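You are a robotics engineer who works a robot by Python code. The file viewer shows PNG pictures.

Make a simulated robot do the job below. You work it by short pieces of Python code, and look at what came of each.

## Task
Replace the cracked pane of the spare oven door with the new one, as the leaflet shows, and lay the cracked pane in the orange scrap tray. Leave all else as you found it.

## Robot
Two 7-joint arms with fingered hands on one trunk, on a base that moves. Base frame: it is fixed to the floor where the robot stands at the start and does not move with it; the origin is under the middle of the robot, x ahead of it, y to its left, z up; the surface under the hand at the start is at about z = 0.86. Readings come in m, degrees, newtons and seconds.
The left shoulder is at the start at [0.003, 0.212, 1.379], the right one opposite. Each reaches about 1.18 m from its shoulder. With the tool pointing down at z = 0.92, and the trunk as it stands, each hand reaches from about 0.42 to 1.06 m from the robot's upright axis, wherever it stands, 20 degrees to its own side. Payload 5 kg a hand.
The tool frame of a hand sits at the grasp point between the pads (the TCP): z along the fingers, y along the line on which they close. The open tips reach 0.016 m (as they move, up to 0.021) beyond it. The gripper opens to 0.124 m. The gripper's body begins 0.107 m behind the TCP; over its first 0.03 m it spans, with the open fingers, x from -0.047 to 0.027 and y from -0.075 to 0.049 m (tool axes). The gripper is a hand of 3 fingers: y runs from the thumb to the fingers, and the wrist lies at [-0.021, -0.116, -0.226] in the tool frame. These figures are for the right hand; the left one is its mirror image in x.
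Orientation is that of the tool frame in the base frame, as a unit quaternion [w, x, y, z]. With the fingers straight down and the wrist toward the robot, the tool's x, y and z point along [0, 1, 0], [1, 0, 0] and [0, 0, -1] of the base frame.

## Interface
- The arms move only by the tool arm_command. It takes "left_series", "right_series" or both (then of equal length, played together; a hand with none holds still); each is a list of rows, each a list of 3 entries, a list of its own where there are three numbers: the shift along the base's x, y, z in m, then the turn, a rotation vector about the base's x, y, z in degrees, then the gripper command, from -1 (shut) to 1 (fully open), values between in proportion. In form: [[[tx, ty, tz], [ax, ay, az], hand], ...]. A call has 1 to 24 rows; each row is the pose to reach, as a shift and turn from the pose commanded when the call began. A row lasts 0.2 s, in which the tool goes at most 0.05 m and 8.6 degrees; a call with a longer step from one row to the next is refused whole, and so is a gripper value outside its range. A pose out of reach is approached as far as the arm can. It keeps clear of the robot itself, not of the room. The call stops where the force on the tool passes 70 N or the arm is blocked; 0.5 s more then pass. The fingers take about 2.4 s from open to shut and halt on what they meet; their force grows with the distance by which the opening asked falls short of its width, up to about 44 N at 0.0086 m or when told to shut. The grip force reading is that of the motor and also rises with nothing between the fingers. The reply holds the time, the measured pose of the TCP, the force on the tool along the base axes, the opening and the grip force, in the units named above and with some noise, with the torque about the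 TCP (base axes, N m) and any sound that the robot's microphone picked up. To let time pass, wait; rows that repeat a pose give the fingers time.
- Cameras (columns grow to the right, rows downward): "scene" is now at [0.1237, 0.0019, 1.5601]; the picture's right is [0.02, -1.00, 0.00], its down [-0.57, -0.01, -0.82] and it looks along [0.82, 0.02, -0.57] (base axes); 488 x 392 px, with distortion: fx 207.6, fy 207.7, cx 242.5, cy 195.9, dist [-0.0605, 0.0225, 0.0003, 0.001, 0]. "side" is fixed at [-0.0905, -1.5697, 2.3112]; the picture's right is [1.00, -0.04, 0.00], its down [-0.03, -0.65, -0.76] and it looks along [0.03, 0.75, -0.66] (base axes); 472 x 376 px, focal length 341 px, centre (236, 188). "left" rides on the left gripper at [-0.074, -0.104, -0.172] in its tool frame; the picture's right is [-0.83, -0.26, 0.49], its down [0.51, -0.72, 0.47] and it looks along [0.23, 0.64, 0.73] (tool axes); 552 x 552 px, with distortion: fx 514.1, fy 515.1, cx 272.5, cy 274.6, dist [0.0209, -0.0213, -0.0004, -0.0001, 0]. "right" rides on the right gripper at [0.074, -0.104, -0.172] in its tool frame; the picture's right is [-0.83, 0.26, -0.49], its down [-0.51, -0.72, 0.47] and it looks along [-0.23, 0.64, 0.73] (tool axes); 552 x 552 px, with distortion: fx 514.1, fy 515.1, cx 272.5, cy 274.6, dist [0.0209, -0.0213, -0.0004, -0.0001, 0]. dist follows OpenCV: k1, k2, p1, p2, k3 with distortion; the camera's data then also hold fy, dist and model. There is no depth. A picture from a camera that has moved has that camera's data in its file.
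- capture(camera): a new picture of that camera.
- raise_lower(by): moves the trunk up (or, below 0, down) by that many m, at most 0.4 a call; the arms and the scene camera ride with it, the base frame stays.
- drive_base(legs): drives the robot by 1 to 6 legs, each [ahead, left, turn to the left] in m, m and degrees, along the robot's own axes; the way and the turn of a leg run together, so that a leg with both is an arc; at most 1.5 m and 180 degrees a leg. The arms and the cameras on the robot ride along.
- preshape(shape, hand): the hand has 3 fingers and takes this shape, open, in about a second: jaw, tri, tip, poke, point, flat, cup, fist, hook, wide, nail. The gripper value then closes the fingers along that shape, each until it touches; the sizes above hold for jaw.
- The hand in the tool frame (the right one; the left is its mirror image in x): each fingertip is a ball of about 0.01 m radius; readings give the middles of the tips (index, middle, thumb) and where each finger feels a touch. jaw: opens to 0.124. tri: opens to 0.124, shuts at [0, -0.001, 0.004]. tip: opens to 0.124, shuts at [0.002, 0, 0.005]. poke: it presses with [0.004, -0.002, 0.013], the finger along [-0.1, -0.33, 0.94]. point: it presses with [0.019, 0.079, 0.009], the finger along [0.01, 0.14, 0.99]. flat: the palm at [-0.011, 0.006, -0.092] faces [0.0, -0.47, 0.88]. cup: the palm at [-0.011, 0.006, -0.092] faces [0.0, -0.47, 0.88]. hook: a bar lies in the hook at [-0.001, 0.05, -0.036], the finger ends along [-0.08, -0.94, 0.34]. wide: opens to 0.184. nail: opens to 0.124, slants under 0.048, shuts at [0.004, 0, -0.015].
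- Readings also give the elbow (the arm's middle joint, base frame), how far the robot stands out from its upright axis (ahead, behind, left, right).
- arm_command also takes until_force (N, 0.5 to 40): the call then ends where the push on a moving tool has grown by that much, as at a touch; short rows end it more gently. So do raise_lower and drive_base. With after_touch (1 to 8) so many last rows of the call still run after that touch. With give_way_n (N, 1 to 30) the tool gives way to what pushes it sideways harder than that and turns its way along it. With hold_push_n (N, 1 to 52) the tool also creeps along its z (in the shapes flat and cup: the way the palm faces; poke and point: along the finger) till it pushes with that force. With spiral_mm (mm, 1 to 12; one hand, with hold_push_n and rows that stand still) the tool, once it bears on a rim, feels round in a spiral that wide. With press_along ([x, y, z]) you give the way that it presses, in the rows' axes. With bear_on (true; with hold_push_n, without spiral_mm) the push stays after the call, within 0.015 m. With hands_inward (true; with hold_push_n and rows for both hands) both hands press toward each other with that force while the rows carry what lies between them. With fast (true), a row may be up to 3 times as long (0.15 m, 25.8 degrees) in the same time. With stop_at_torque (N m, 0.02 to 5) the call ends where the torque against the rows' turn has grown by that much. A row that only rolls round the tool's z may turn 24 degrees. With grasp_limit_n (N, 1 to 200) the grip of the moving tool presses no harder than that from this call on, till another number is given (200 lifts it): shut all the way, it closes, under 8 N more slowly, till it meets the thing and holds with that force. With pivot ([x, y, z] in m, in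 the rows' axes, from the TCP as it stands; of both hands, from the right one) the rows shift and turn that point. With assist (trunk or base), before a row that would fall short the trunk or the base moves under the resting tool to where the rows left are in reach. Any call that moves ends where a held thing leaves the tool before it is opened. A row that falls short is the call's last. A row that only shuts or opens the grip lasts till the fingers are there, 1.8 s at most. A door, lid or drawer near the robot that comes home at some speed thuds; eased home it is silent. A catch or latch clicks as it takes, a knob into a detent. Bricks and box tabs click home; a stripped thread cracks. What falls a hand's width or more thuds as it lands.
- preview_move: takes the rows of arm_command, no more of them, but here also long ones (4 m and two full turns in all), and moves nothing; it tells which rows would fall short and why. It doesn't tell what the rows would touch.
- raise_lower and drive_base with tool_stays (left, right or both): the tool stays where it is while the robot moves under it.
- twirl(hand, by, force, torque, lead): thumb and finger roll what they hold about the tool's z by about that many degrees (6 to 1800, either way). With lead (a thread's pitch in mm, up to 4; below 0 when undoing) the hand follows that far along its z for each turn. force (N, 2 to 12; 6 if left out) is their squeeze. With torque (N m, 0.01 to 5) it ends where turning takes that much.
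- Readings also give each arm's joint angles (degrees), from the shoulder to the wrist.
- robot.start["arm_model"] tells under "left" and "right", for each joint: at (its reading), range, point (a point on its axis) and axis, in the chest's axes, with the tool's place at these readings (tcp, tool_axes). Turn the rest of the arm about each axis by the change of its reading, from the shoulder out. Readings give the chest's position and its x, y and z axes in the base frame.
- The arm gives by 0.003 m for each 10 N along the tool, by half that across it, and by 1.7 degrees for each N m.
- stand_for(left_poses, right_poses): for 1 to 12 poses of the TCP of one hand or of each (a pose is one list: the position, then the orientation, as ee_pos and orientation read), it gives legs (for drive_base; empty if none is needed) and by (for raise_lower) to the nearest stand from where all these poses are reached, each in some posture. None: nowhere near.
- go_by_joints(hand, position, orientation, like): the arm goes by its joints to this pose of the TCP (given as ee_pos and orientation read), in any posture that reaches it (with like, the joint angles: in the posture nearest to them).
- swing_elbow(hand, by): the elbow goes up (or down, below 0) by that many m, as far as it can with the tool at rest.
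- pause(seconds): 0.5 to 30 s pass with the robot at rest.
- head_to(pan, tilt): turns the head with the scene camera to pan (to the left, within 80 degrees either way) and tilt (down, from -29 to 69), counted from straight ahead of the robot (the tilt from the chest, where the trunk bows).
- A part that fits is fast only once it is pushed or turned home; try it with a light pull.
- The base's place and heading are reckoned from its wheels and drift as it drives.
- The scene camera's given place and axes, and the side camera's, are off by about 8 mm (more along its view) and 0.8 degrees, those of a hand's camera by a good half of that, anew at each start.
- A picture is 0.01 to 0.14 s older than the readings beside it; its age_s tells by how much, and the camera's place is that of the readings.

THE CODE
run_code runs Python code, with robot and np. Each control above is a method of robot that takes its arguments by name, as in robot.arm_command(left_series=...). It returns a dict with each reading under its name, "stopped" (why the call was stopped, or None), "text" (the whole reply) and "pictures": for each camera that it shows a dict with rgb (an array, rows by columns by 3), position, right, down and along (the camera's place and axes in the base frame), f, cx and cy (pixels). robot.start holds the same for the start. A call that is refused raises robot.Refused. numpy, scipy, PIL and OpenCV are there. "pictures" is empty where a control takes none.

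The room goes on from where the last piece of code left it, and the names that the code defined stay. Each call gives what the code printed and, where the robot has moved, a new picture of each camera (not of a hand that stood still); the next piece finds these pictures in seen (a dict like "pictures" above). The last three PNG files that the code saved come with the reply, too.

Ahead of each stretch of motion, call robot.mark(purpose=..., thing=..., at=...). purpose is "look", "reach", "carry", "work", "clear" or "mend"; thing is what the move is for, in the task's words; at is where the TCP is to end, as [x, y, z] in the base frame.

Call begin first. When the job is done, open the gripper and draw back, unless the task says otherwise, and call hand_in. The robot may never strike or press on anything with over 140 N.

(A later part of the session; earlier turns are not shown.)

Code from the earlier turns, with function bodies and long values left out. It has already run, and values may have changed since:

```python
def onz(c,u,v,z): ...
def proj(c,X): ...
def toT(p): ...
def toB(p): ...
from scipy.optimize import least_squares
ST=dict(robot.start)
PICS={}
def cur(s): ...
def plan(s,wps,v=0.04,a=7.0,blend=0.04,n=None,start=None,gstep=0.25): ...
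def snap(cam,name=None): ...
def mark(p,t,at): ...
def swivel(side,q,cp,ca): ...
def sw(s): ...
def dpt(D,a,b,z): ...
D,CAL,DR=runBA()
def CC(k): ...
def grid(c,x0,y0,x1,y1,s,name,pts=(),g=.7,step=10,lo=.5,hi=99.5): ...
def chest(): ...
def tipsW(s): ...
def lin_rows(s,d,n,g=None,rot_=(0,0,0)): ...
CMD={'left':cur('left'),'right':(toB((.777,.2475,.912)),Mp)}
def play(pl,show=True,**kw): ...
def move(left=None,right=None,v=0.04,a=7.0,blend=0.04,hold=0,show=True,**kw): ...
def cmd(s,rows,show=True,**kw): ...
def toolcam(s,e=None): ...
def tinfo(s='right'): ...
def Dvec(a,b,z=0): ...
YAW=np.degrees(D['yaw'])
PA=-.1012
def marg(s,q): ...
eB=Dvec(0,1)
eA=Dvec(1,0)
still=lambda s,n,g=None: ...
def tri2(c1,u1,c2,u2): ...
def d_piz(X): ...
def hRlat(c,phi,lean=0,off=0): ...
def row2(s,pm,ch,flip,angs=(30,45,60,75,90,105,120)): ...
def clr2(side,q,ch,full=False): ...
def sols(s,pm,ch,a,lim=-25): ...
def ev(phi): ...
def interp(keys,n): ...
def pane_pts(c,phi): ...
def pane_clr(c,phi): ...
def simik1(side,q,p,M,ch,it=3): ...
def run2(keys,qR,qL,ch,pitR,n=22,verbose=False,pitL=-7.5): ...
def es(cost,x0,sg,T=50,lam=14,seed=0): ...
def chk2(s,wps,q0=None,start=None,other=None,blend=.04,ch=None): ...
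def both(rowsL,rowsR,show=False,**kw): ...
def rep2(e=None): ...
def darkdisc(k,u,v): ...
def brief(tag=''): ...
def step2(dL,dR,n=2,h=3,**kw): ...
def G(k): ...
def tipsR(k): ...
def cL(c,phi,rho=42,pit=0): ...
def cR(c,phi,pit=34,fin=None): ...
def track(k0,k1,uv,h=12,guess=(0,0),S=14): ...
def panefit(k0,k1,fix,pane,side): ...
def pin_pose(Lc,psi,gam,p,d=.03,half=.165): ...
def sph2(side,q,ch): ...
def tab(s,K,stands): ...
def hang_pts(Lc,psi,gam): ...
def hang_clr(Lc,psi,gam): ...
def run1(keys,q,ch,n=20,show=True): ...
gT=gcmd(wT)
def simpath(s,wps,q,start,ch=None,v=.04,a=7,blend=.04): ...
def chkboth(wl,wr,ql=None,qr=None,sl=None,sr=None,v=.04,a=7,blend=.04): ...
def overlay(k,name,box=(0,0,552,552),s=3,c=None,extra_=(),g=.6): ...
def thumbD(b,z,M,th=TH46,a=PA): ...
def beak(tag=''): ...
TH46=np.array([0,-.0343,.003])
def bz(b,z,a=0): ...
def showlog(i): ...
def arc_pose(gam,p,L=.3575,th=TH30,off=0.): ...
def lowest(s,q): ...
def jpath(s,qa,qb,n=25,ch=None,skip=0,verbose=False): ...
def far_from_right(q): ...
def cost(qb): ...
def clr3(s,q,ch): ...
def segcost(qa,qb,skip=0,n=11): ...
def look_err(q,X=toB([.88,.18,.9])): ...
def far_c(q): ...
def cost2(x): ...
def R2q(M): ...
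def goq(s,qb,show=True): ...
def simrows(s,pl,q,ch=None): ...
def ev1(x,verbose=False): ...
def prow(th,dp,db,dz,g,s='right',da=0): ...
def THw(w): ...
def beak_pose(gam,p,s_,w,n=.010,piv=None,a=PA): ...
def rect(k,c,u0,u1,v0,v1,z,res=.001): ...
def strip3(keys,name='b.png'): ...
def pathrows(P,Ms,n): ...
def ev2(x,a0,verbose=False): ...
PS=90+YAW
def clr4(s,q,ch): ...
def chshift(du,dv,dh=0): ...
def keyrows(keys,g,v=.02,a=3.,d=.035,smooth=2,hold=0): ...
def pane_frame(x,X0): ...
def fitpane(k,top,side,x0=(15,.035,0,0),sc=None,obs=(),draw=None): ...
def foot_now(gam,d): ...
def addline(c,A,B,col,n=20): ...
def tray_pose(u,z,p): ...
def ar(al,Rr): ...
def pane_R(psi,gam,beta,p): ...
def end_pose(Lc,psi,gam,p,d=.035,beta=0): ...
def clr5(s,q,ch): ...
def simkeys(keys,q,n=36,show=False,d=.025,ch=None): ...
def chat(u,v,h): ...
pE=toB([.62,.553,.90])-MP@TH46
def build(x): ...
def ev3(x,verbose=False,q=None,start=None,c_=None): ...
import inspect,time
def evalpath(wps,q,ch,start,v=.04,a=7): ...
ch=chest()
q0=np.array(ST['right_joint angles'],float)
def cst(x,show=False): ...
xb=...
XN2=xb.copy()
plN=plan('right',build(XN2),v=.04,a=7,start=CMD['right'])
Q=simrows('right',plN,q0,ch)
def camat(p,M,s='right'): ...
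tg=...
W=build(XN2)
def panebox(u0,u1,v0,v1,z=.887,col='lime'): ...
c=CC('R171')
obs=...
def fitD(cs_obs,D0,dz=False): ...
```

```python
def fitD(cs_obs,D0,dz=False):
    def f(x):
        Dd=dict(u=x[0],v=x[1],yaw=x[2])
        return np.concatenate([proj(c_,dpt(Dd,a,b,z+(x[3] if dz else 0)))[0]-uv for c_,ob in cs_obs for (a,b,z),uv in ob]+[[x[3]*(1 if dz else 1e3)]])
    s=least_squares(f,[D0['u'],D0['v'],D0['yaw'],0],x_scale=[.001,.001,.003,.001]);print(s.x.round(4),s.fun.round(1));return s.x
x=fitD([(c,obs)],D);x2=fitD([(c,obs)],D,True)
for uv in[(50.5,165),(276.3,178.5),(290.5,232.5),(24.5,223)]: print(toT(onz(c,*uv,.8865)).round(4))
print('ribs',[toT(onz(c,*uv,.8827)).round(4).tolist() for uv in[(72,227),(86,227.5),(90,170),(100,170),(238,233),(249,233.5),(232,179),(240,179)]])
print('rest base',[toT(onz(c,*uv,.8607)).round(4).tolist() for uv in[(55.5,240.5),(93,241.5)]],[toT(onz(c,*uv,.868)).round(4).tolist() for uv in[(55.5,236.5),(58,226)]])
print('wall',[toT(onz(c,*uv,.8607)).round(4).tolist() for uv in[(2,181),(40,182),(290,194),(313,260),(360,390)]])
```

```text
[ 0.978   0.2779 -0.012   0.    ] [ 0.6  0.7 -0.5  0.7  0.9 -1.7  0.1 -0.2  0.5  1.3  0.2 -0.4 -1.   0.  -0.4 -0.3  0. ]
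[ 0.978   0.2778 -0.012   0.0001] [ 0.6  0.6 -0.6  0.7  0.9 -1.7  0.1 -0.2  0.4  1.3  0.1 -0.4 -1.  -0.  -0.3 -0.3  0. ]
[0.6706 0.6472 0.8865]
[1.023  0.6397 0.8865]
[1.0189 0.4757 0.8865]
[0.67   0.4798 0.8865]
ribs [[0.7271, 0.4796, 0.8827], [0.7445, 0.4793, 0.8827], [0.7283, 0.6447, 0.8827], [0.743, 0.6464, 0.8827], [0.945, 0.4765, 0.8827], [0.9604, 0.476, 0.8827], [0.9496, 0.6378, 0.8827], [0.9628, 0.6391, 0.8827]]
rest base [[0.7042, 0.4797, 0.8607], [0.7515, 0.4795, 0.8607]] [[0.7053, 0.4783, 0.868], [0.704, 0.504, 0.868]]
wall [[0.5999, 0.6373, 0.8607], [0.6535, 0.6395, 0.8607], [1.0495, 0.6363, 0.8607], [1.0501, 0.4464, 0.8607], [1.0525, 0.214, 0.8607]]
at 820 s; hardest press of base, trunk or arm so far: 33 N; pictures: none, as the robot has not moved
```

```python
def setD(x):
    global eA,eB,YAW,PS
    D.update(u=float(x[0]),v=float(x[1]),yaw=float(x[2]));eA=Dvec(1,0);eB=Dvec(0,1);YAW=np.degrees(D['yaw']);PS=90+YAW
setD(x)
MP=pane_R(-.7,0,13,52);pE=toB([.62,.559,.905])-MP@TH46
q0=np.array(ST['right_joint angles'],float);ch=chest()
W2=[(W[1][0]+toB([0,-.003,.005]),W[1][1],gT),(pE,MP,gT)]
print(evalpath(W2,q0,ch,CMD['right']))
pl=plan('right',W2,v=.04,a=7,start=CMD['right']);Q=simrows('right',pl,q0,ch)
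for i,(q,x_) in enumerate(zip(Q,pl)):
    print(i,toT(x_[0]).round(3),q.round().astype(int).tolist(),round(marg('right',q)),round(swivel('right',q,*ch)),{a:b for a,b in clr5('right',q,ch).items() if b[0]<.05})
```

```text
(21, {'leaf': (0.028, 'fore'), 'rear': (0.06, 'wrist'), 'left': (0.02, 'cam'), 'sill': (0.066, 'wrist'), 'body': (0.067, 'upper'), 'self': (0.053, 'cam')}, 21, [52, -2, -85, 75, -43, -89, 96], 56)
0 [0.903 0.021 1.111] [55, 52, -33, 74, 107, -74, -32] 41 58 {}
1 [0.893 0.06  1.111] [55, 52, -34, 80, 101, -68, -25] 47 59 {}
2 [0.884 0.098 1.112] [55, 51, -37, 86, 95, -63, -18] 52 60 {}
3 [0.875 0.136 1.112] [56, 50, -40, 90, 87, -60, -10] 54 61 {}
4 [0.865 0.174 1.112] [58, 48, -43, 94, 78, -58, -1] 50 61 {}
5 [0.856 0.213 1.112] [59, 46, -46, 96, 68, -58, 8] 48 61 {}
6 [0.846 0.251 1.113] [61, 42, -48, 98, 58, -59, 16] 46 61 {}
7 [0.837 0.289 1.113] [62, 38, -51, 99, 49, -62, 24] 45 60 {'leaf': (0.047, 'fore')}
8 [0.828 0.327 1.113] [64, 34, -53, 99, 40, -66, 29] 45 59 {'leaf': (0.035, 'fore')}
9 [0.818 0.366 1.114] [65, 29, -56, 98, 33, -69, 34] 46 59 {'leaf': (0.028, 'fore')}
10 [0.809 0.404 1.114] [67, 24, -58, 96, 26, -73, 38] 42 58 {'leaf': (0.031, 'fore')}
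11 [0.799 0.442 1.114] [68, 19, -61, 93, 20, -77, 41] 38 58 {'leaf': (0.036, 'fore')}
12 [0.79  0.48  1.115] [70, 13, -63, 89, 14, -80, 44] 35 58 {'leaf': (0.033, 'upper')}
13 [0.781 0.519 1.115] [71, 8, -66, 84, 9, -83, 46] 31 59 {'leaf': (0.042, 'upper')}
14 [0.765 0.55  1.104] [71, 3, -69, 79, 4, -85, 50] 26 59 {'left': (0.035, 'finger')}
15 [0.743 0.557 1.077] [68, 3, -71, 82, -5, -84, 58] 26 59 {'left': (0.033, 'finger')}
16 [0.72  0.558 1.045] [64, 3, -74, 83, -14, -85, 66] 26 59 {'left': (0.033, 'cam')}
17 [0.697 0.56  1.013] [61, 2, -78, 83, -22, -85, 74] 25 58 {'left': (0.031, 'cam')}
18 [0.673 0.561 0.981] [57, 1, -81, 81, -31, -87, 83] 24 58 {'left': (0.028, 'cam')}
19 [0.65  0.562 0.95 ] [54, -1, -84, 78, -40, -88, 91] 22 57 {'left': (0.023, 'cam')}
20 [0.638 0.563 0.934] [52, -2, -85, 75, -43, -89, 96] 21 56 {'left': (0.02, 'cam')}
at 820 s; hardest press of base, trunk or arm so far: 33 N; pictures: none, as the robot has not moved
```

```python
pm=pl[6];W3=[(pm[0]+toB([.01,0,.035]),pm[1],gT),(W2[0][0]+toB([.005,0,.02]),W2[0][1],gT),W2[1]]
e=evalpath(W3,q0,ch,CMD['right']);print(e)
if e[1].get('leaf',(1,))[0]>.04 and e[2]>=19:
    mark('reach','new pane',pE)
    r=move(right=W3,v=.035,a=6);snap('right','R172');print(sw('right'))
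    overlay('R172','o172.png',(0,200,552,552),3,extra_=panebox(.67,1.021,.478,.643))
```

```text
(22, {'leaf': (0.04, 'upper'), 'rear': (0.059, 'wrist'), 'left': (0.02, 'cam'), 'sill': (0.065, 'wrist'), 'self': (0.052, 'cam')}, 21, [54, -2, -87, 75, -42, -90, 97], 59)
at 820 s; hardest press of base, trunk or arm so far: 33 N; pictures: none, as the robot has not moved
```

```python
mark('reach','new pane',pE)
r=move(right=W3,v=.035,a=6);snap('right','R172');print(sw('right'))
overlay('R172','o172.png',(0,200,552,552),3,extra_=panebox(.67,1.021,.478,.643))
```

```text
t 826.8 stopped: None {}
  right T [0.6407 0.5631 0.9349] F [-1.   0.6 -0.9] w 0.0448 gf 0.0 q [53.9, -1.6, -87.1, 75.8, -41.6, -90.3, 96.4] elb [0.47  0.058 1.058]
  extra {'hardest press of base, trunk or arm so far': '33 N'}
58.5
at 827 s; hardest press of base, trunk or arm so far: 33 N; pictures: scene, right, side, o172.png
```

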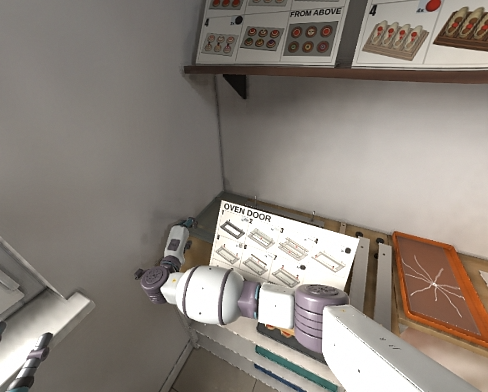

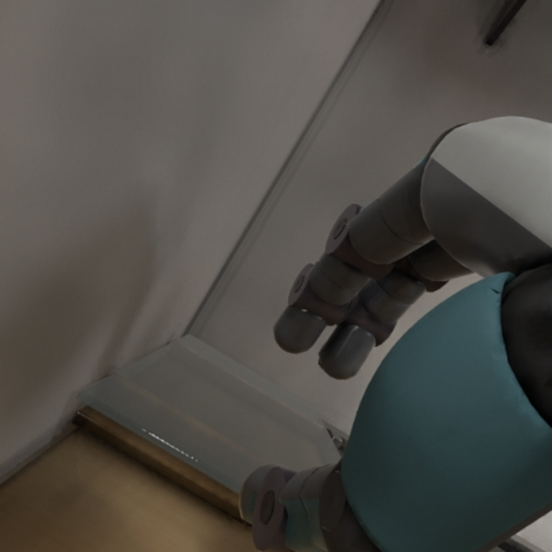

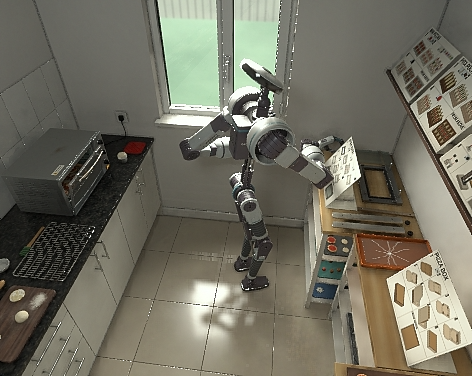

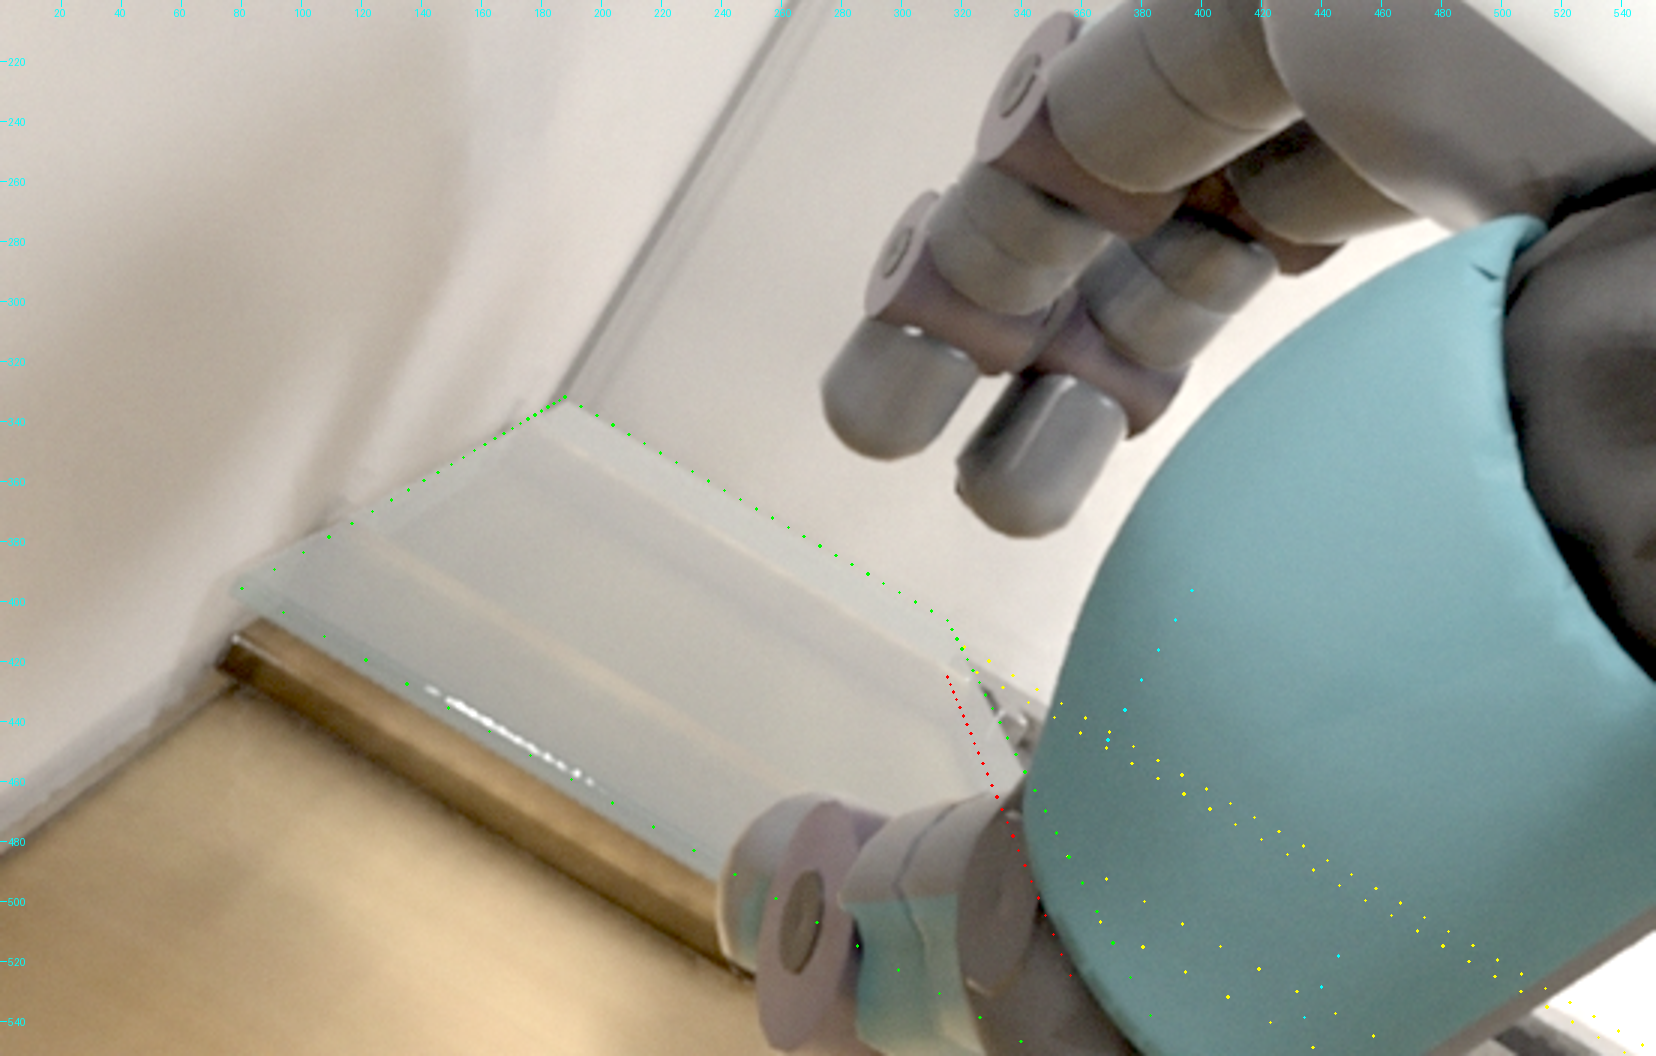

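```python
q0=np.array(ST['right_joint angles'],float);ch=chest();t=np.array(ST['right_fingertips']);print(t,[toT(x).round(4) for x in tipsW('right')],toT(CMD['right'][0]),toT(cur('right')[0]))
TH=t[2].copy()
for be in(13,16):
  for p_ in(52,55,58,61):
    M=pane_R(-.7,0,be,p_);q=q0
    for X in([.65,.561,.873],[.69,.561,.873]):
        q=simik1('right',q,toB(X)-M@TH,M,ch,5)
    print(be,p_,q.round(),round(marg('right',q)),{a:b for a,b in clr5('right',q,ch).items() if b[0]<.05})
c=CC('R172')
for uv,z in[((76,397),.885),((140,431),.8827),((230,487),.8827),((187.5,332),.887),((315,406),.887),((71.5,421),.8607),((77,412),.8687),((240,521),.8607)]: print(uv,toT(onz(c,*uv,z)).round(4))
grid(PICS['R172'],50,360,290,552,7,'g.png')
```

```text
[[ 0.008   0.033   0.0053]
 [-0.0147  0.0323  0.0049]
 [ 0.0001 -0.034   0.0035]] [array([0.6629, 0.5762, 0.9577]), array([0.6671, 0.5539, 0.9574]), array([0.6231, 0.5593, 0.9059])] [0.6383 0.563  0.9339] [0.6407 0.5631 0.9349]
13 52 [ 55.  -2. -86.  66. -41. -82. 102.] 21 {'leaf': (0.041, 'fore'), 'left': (0.018, 'cam'), 'table': (0.042, 'wrist')}
13 55 [ 55.  -2. -88.  65. -44. -83. 104.] 21 {'leaf': (0.039, 'fore'), 'left': (0.019, 'cam'), 'table': (0.032, 'wrist')}
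13 58 [ 55.  -3. -89.  63. -46. -84. 106.] 20 {'leaf': (0.037, 'fore'), 'left': (0.019, 'cam'), 'table': (0.022, 'wrist')}
13 61 [ 55.  -3. -90.  62. -49. -85. 108.] 20 {'leaf': (0.035, 'fore'), 'left': (0.02, 'cam'), 'table': (0.014, 'wrist')}
16 52 [ 56.  -0. -87.  68. -41. -80. 102.] 23 {'leaf': (0.036, 'fore'), 'left': (0.029, 'cam'), 'table': (0.041, 'wrist')}
16 55 [ 55.  -1. -88.  67. -44. -81. 104.] 22 {'leaf': (0.035, 'fore'), 'left': (0.029, 'cam'), 'table': (0.031, 'wrist')}
16 58 [ 55.  -1. -90.  65. -46. -82. 106.] 22 {'leaf': (0.033, 'fore'), 'left': (0.03, 'cam'), 'table': (0.021, 'wrist')}
16 61 [ 55.  -1. -91.  64. -49. -83. 108.] 22 {'leaf': (0.031, 'fore'), 'left': (0.03, 'cam'), 'table': (0.011, 'wrist')}
(76, 397) [0.6719 0.6447 0.885 ]
(140, 431) [0.6819 0.6137 0.8827]
(230, 487) [0.6778 0.5658 0.8827]
(187.5, 332) [1.0193 0.6433 0.887 ]
(315, 406) [1.0226 0.4784 0.887 ]
(71.5, 421) [0.7091 0.6477 0.8607]
(77, 412) [0.7016 0.6463 0.8687]
(240, 521) [0.7065 0.5488 0.8607]
at 827 s; hardest press of base, trunk or arm so far: 33 N; pictures: g.png
```

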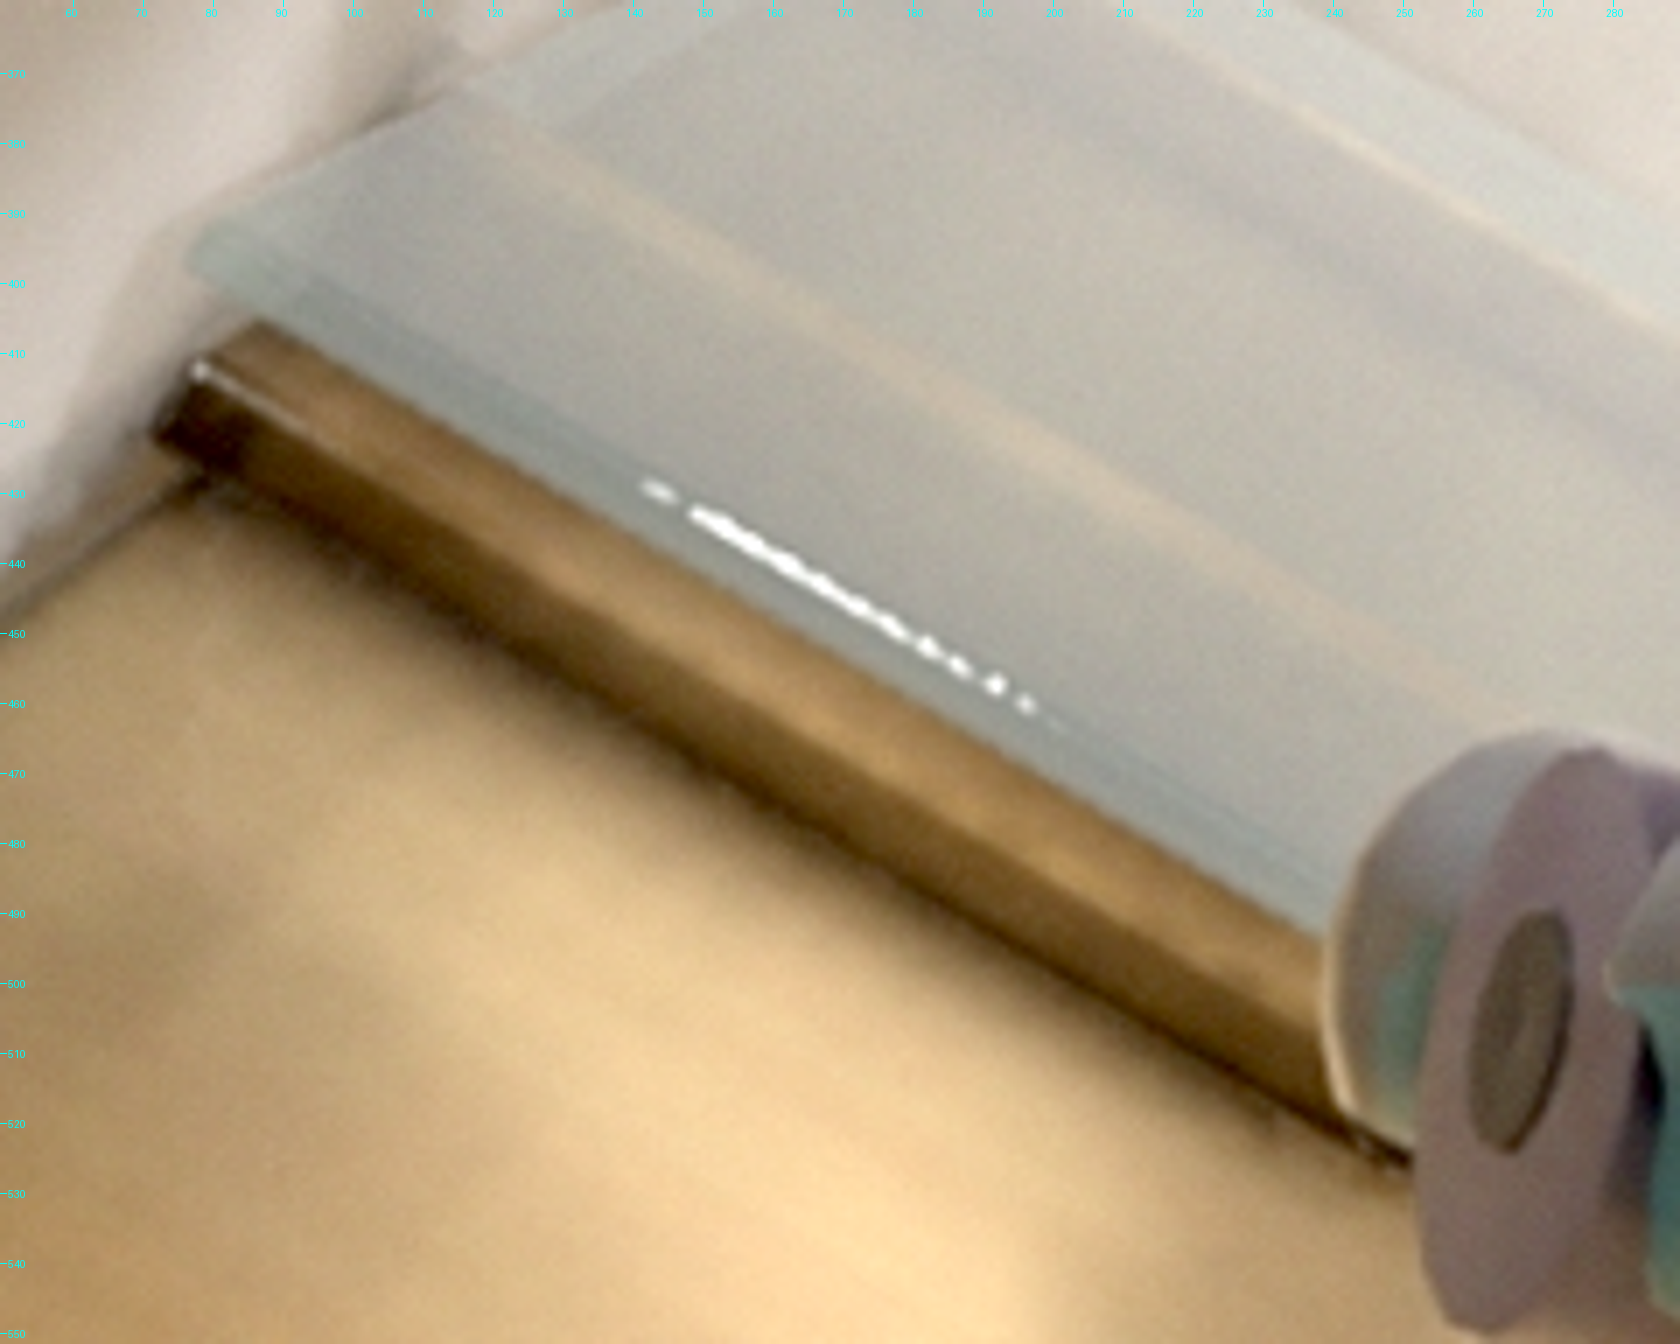

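```python
for uv,z in[((77,398.5),.8827),((238,492),.8827),((142,429),.887),((196,460),.887)]: print(uv,toT(onz(c,*uv,z)).round(4))
M56=pane_R(-.7,0,13,56)
pa=toB([.645,.560,.880])-M56@TH;pb=toB([.655,.5605,.8725])-M56@TH
mark('reach','new pane',pb)
r=move(right=[(pa,M56,gT),(pb,M56,gT)],v=.008,a=2,blend=.008,hold=3)
print([toT(x).round(4) for x in tipsW('right')]);tinfo();snap('right','R173')
```

```text
(77, 398.5) [0.6775 0.6451 0.8827]
(238, 492) [0.6774 0.5617 0.8827]
(142, 429) [0.6728 0.6129 0.887 ]
(196, 460) [0.6731 0.5855 0.887 ]
t 829.5 stopped: None {}
  right T [0.6732 0.5622 0.9039] F [ 0.9 -0.3 -0.4] w 0.0448 gf 0.1 q [53.3, -2.4, -88.4, 67.6, -46.0, -86.7, 102.6] elb [0.464 0.058 1.051]
  extra {'left_mean force': [0.09, -0.11, -0.12], 'right_mean force': [-0.03, 0.12, -0.03], 'hardest press of base, trunk or arm so far': '33 N'}
[array([0.6937, 0.5749, 0.9284]), array([0.6978, 0.5526, 0.9281]), array([0.6576, 0.5589, 0.8737])]
  tips [[8.0, 33.0, 5.3], [-14.7, 32.3, 4.9], [0.1, -34.0, 3.5]] touch rel None torque [0.03 0.02 0.01]
at 830 s; hardest press of base, trunk or arm so far: 33 N; pictures: scene, right, side
```

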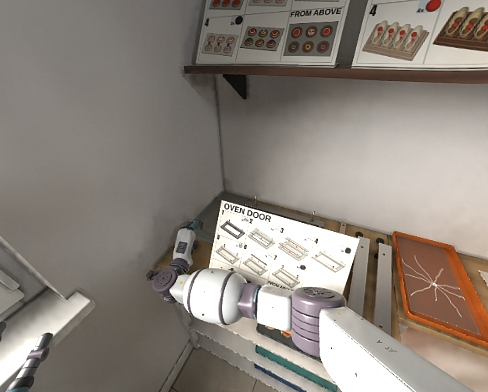

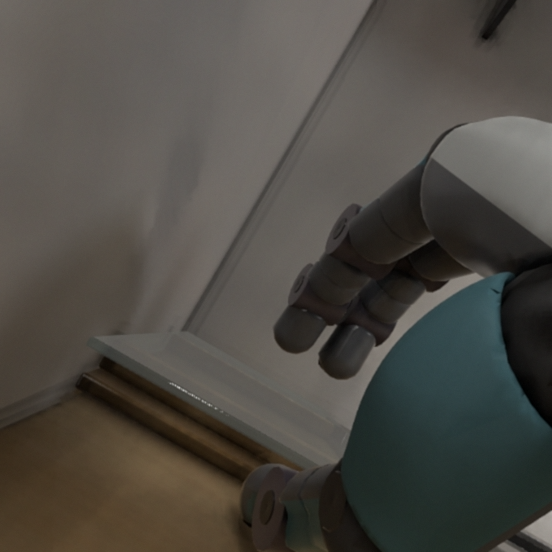

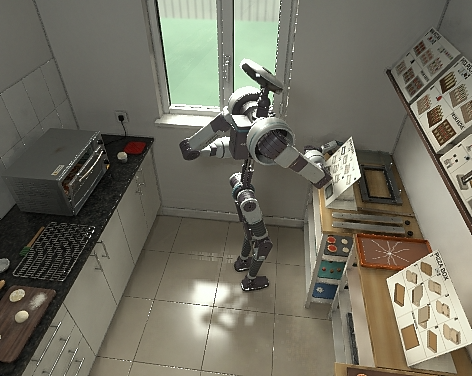

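```python
grid(PICS['R173'],60,320,310,530,7,'g.png')
c3=CC('R173')
for uv,z in[((88,343),.885),((172,383),.887),((220,410),.887),((200,412),.8827),((300,467),.8827)]: print(uv,toT(onz(c3,*uv,z)).round(4))
```

```text
(88, 343) [0.6789 0.6458 0.885 ]
(172, 383) [0.6811 0.6097 0.887 ]
(220, 410) [0.6811 0.5879 0.887 ]
(200, 412) [0.6803 0.5945 0.8827]
(300, 467) [0.6828 0.5488 0.8827]
at 830 s; hardest press of base, trunk or arm so far: 33 N; pictures: g.png
```

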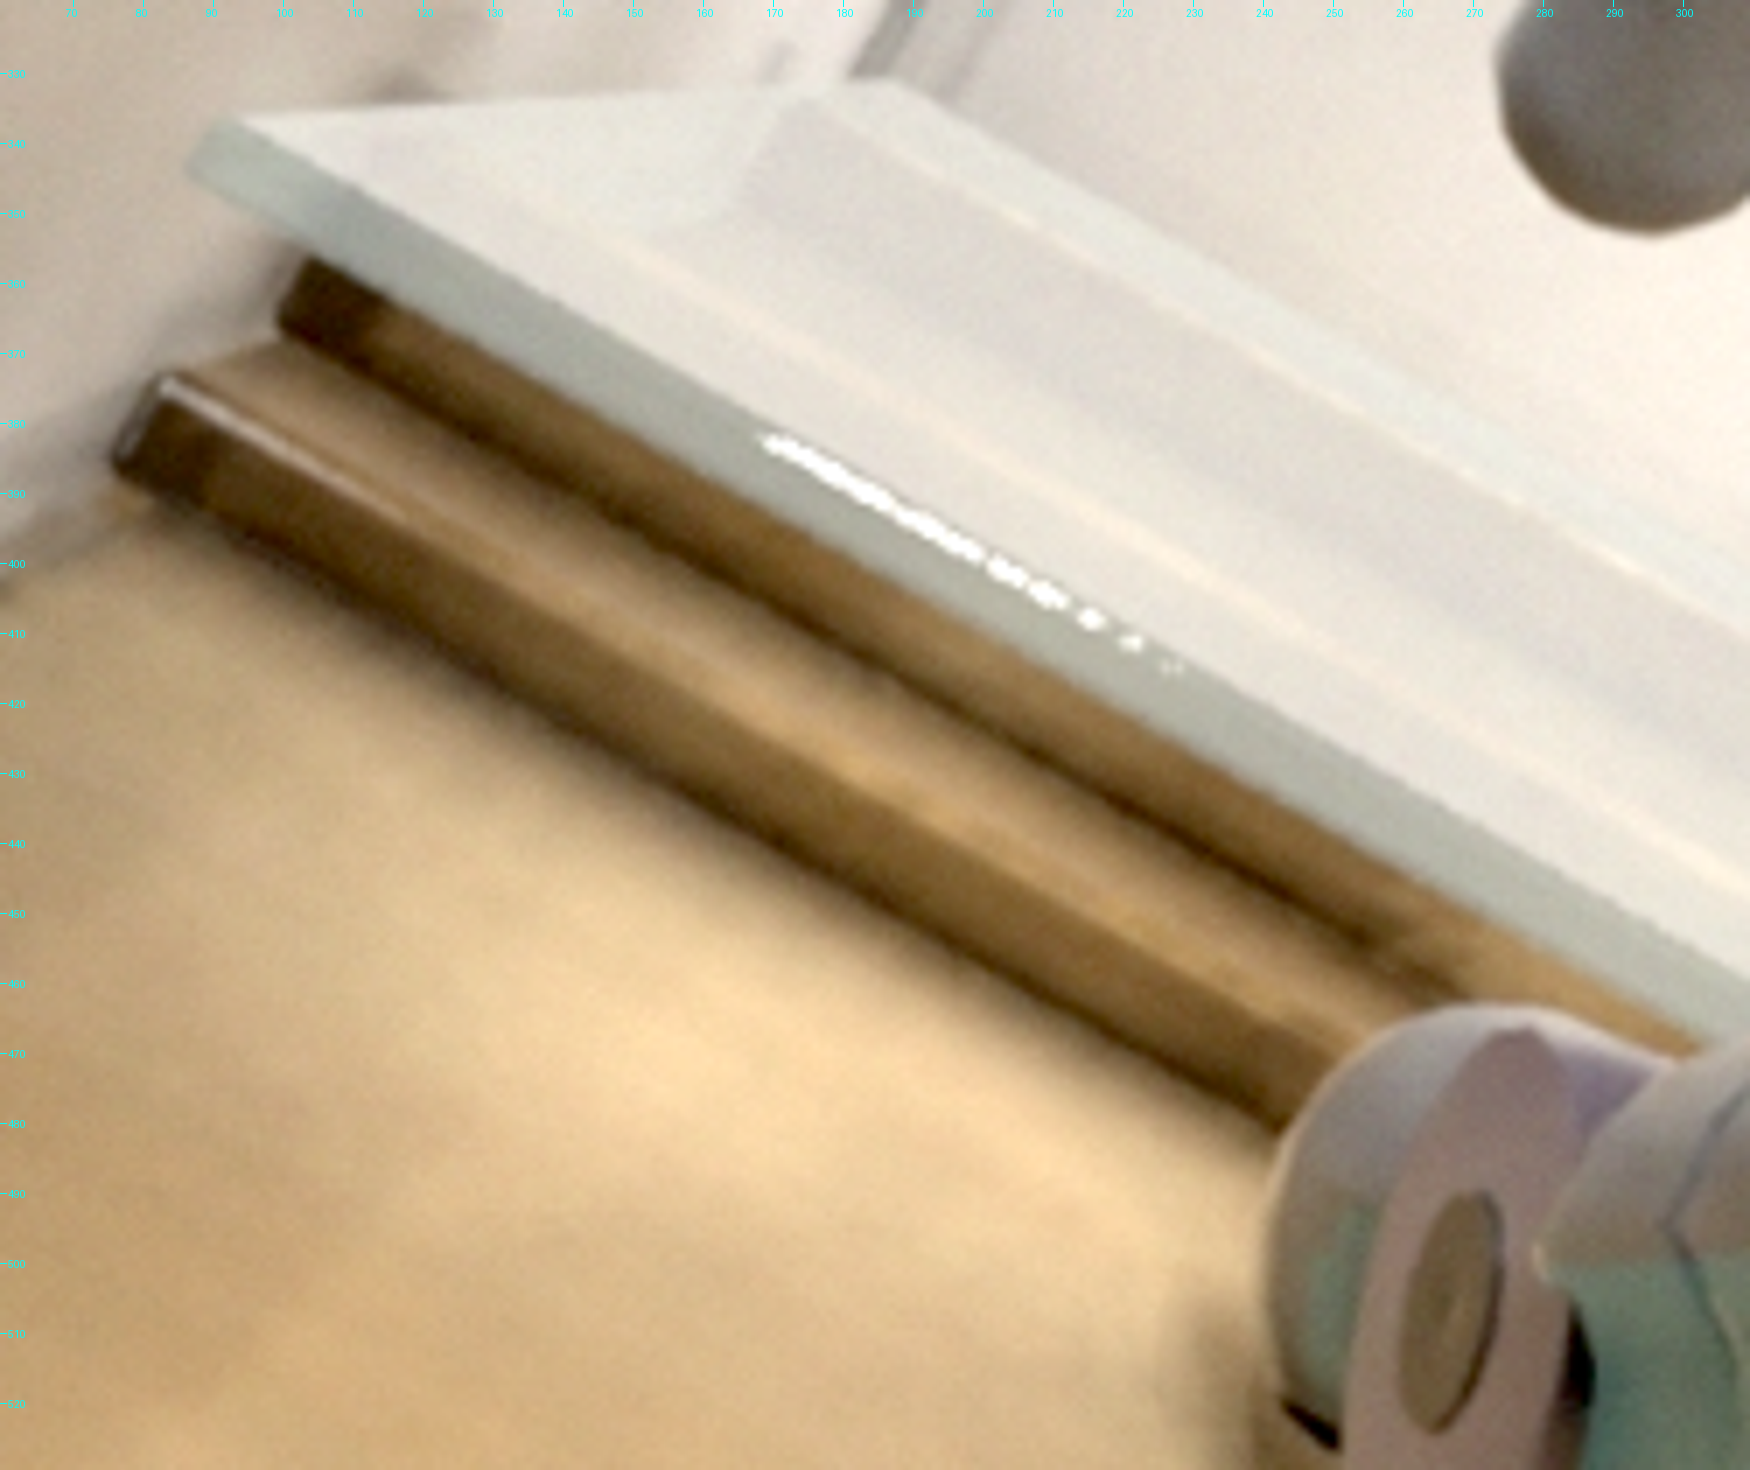

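```python
c1=CC('R171');c2=CC('R172')
print(tri2(c2,(80,392),c3,(91.7,336)),tri2(c2,(75.7,397.5),c3,(86,343.5)),tri2(c1,(50.5,165),c3,(91.7,336)),tri2(c1,(50.5,165),c2,(80,392)))
print('rest',tri2(c2,(71.3,421.5),c3,(75.3,385.5)),tri2(c2,(77,411.5),c3,(83,373)))
print('far',tri2(c1,(276.3,178.5),c3,(186,330.7)),tri2(c1,(276.3,178.5),c2,(187.5,332)))
```

```text
(array([0.6645, 0.6428, 0.8902]), np.float64(0.0003)) (array([0.6669, 0.6437, 0.8865]), np.float64(0.0002)) (array([0.6715, 0.644 , 0.8887]), np.float64(0.001)) (array([0.6714, 0.6443, 0.8879]), np.float64(0.0001))
rest (array([0.7032, 0.6466, 0.8627]), np.float64(0.0001)) (array([0.7001, 0.646 , 0.8695]), np.float64(0.0004))
far (array([1.0235, 0.642 , 0.8861]), np.float64(0.0014)) (array([1.0238, 0.6433, 0.8856]), np.float64(0.0017))
at 830 s; hardest press of base, trunk or arm so far: 33 N; pictures: none, as the robot has not moved
```

```python
dd=toB([.0305,0,0]);mark('reach','new pane',CMD['right'][0]+dd)
r=cmd('right',lin_rows('right',dd,8)+[[dd,[0,0,0],gT]]*2,until_force=5)
print([toT(x).round(4) for x in tipsW('right')]);tinfo();snap('right','R174')
grid(PICS['R174'],0,280,360,552,5,'g.png')
```

```text
t 831.7 stopped: None {}
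  right T [0.7001 0.5633 0.905 ] F [-0.  -0.4 -3. ] w 0.0448 gf 0.1 q [54.8, -2.1, -88.1, 65.3, -44.9, -84.3, 104.0] elb [0.474 0.068 1.058]
  extra {'left_mean force': [-0.29, -0.28, -0.16], 'right_mean force': [-0.89, 0.17, -2.11], 'right_touch': [None, None, [-0.0001, -0.0275, -0.0068]], 'hardest press of base, trunk or arm so far': '33 N'}
[array([0.7206, 0.576 , 0.9295]), array([0.7248, 0.5537, 0.9291]), array([0.6845, 0.56  , 0.8748])]
  tips [[8.0, 33.0, 5.3], [-14.7, 32.3, 4.9], [0.1, -34.0, 3.5]] touch rel [None, None, [-0.2, 6.5, -10.3]] torque [-0.02 -0.05 -0.01]
at 832 s; hardest press of base, trunk or arm so far: 33 N; pictures: scene, right, side, g.png
```

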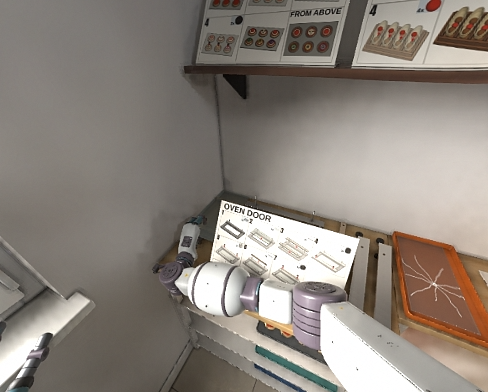

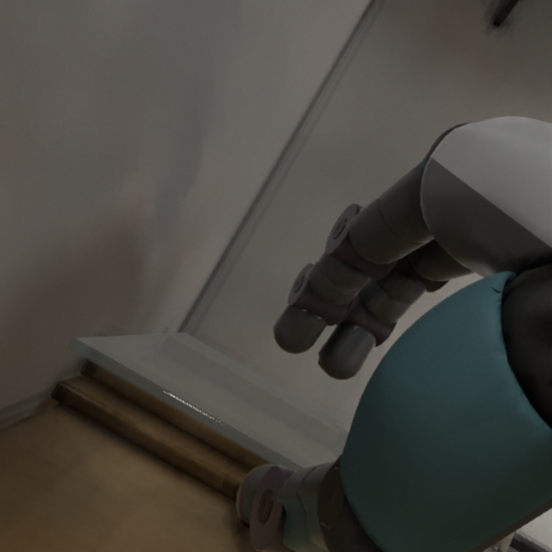

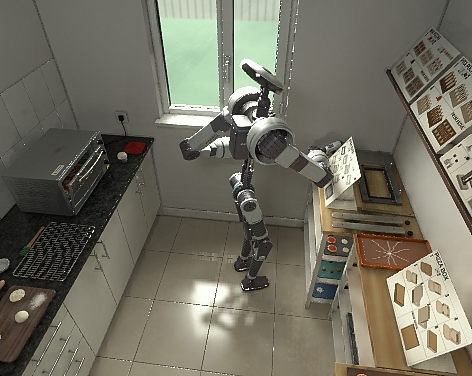

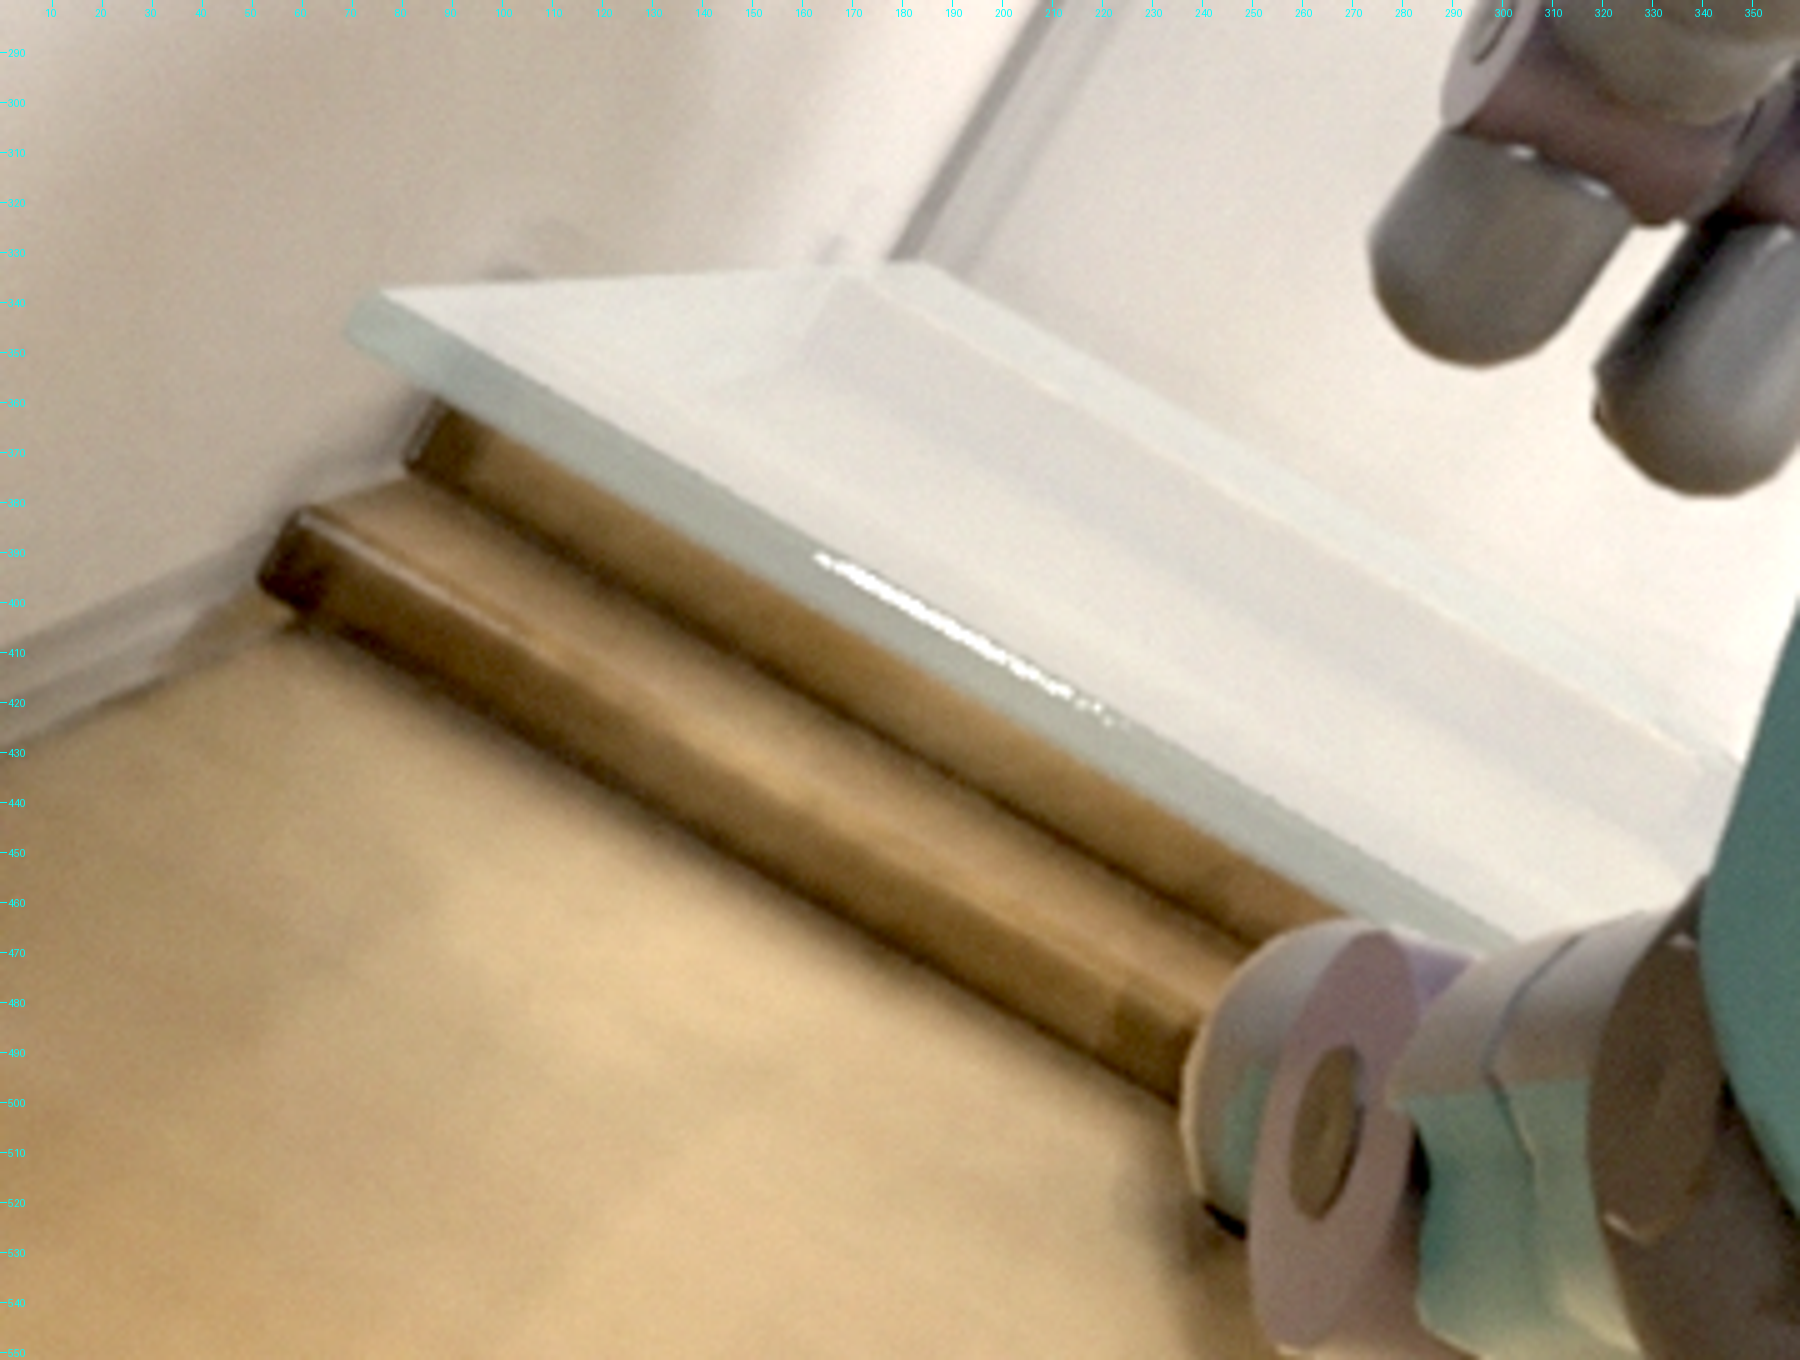

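```python
mark('work','new pane',CMD['right'][0])
r=cmd('right',still('right',4,-1),grasp_limit_n=20)
print([toT(x).round(4) for x in tipsW('right')]);tinfo();snap('right','R175')
grid(PICS['R175'],0,240,400,552,4,'g.png')
```

```text
t 834.7 stopped: None {}
  right T [0.7003 0.5625 0.9053] F [-2.3  0.1 -0.8] w 0.0048 gf 20.3 q [54.8, -2.1, -88.4, 65.2, -45.4, -84.3, 104.4] elb [0.474 0.068 1.058]
  extra {'left_mean force': [0.04, 0.09, -0.07], 'right_mean force': [-0.88, 0.29, -1.34], 'right_touch': [[0.0061, -0.0053, 0.0072], [-0.0213, -0.0032, 0.0122], [0.0, -0.0186, -0.0064]], 'hardest press of base, trunk or arm so far': '33 N'}
[array([0.7016, 0.568 , 0.9037]), array([0.7067, 0.5475, 0.9055]), array([0.6899, 0.5591, 0.8831])]
  tips [[5.0, 0.0, 3.0], [-16.1, 1.8, 2.4], [-1.1, -24.5, 3.1]] touch rel [[1.1, -5.3, 4.2], [-5.2, -5.0, 9.8], [1.1, 5.9, -9.5]] torque [ 0.11 -0.3   0.05]
at 835 s; hardest press of base, trunk or arm so far: 33 N; pictures: scene, right, side, g.png
```

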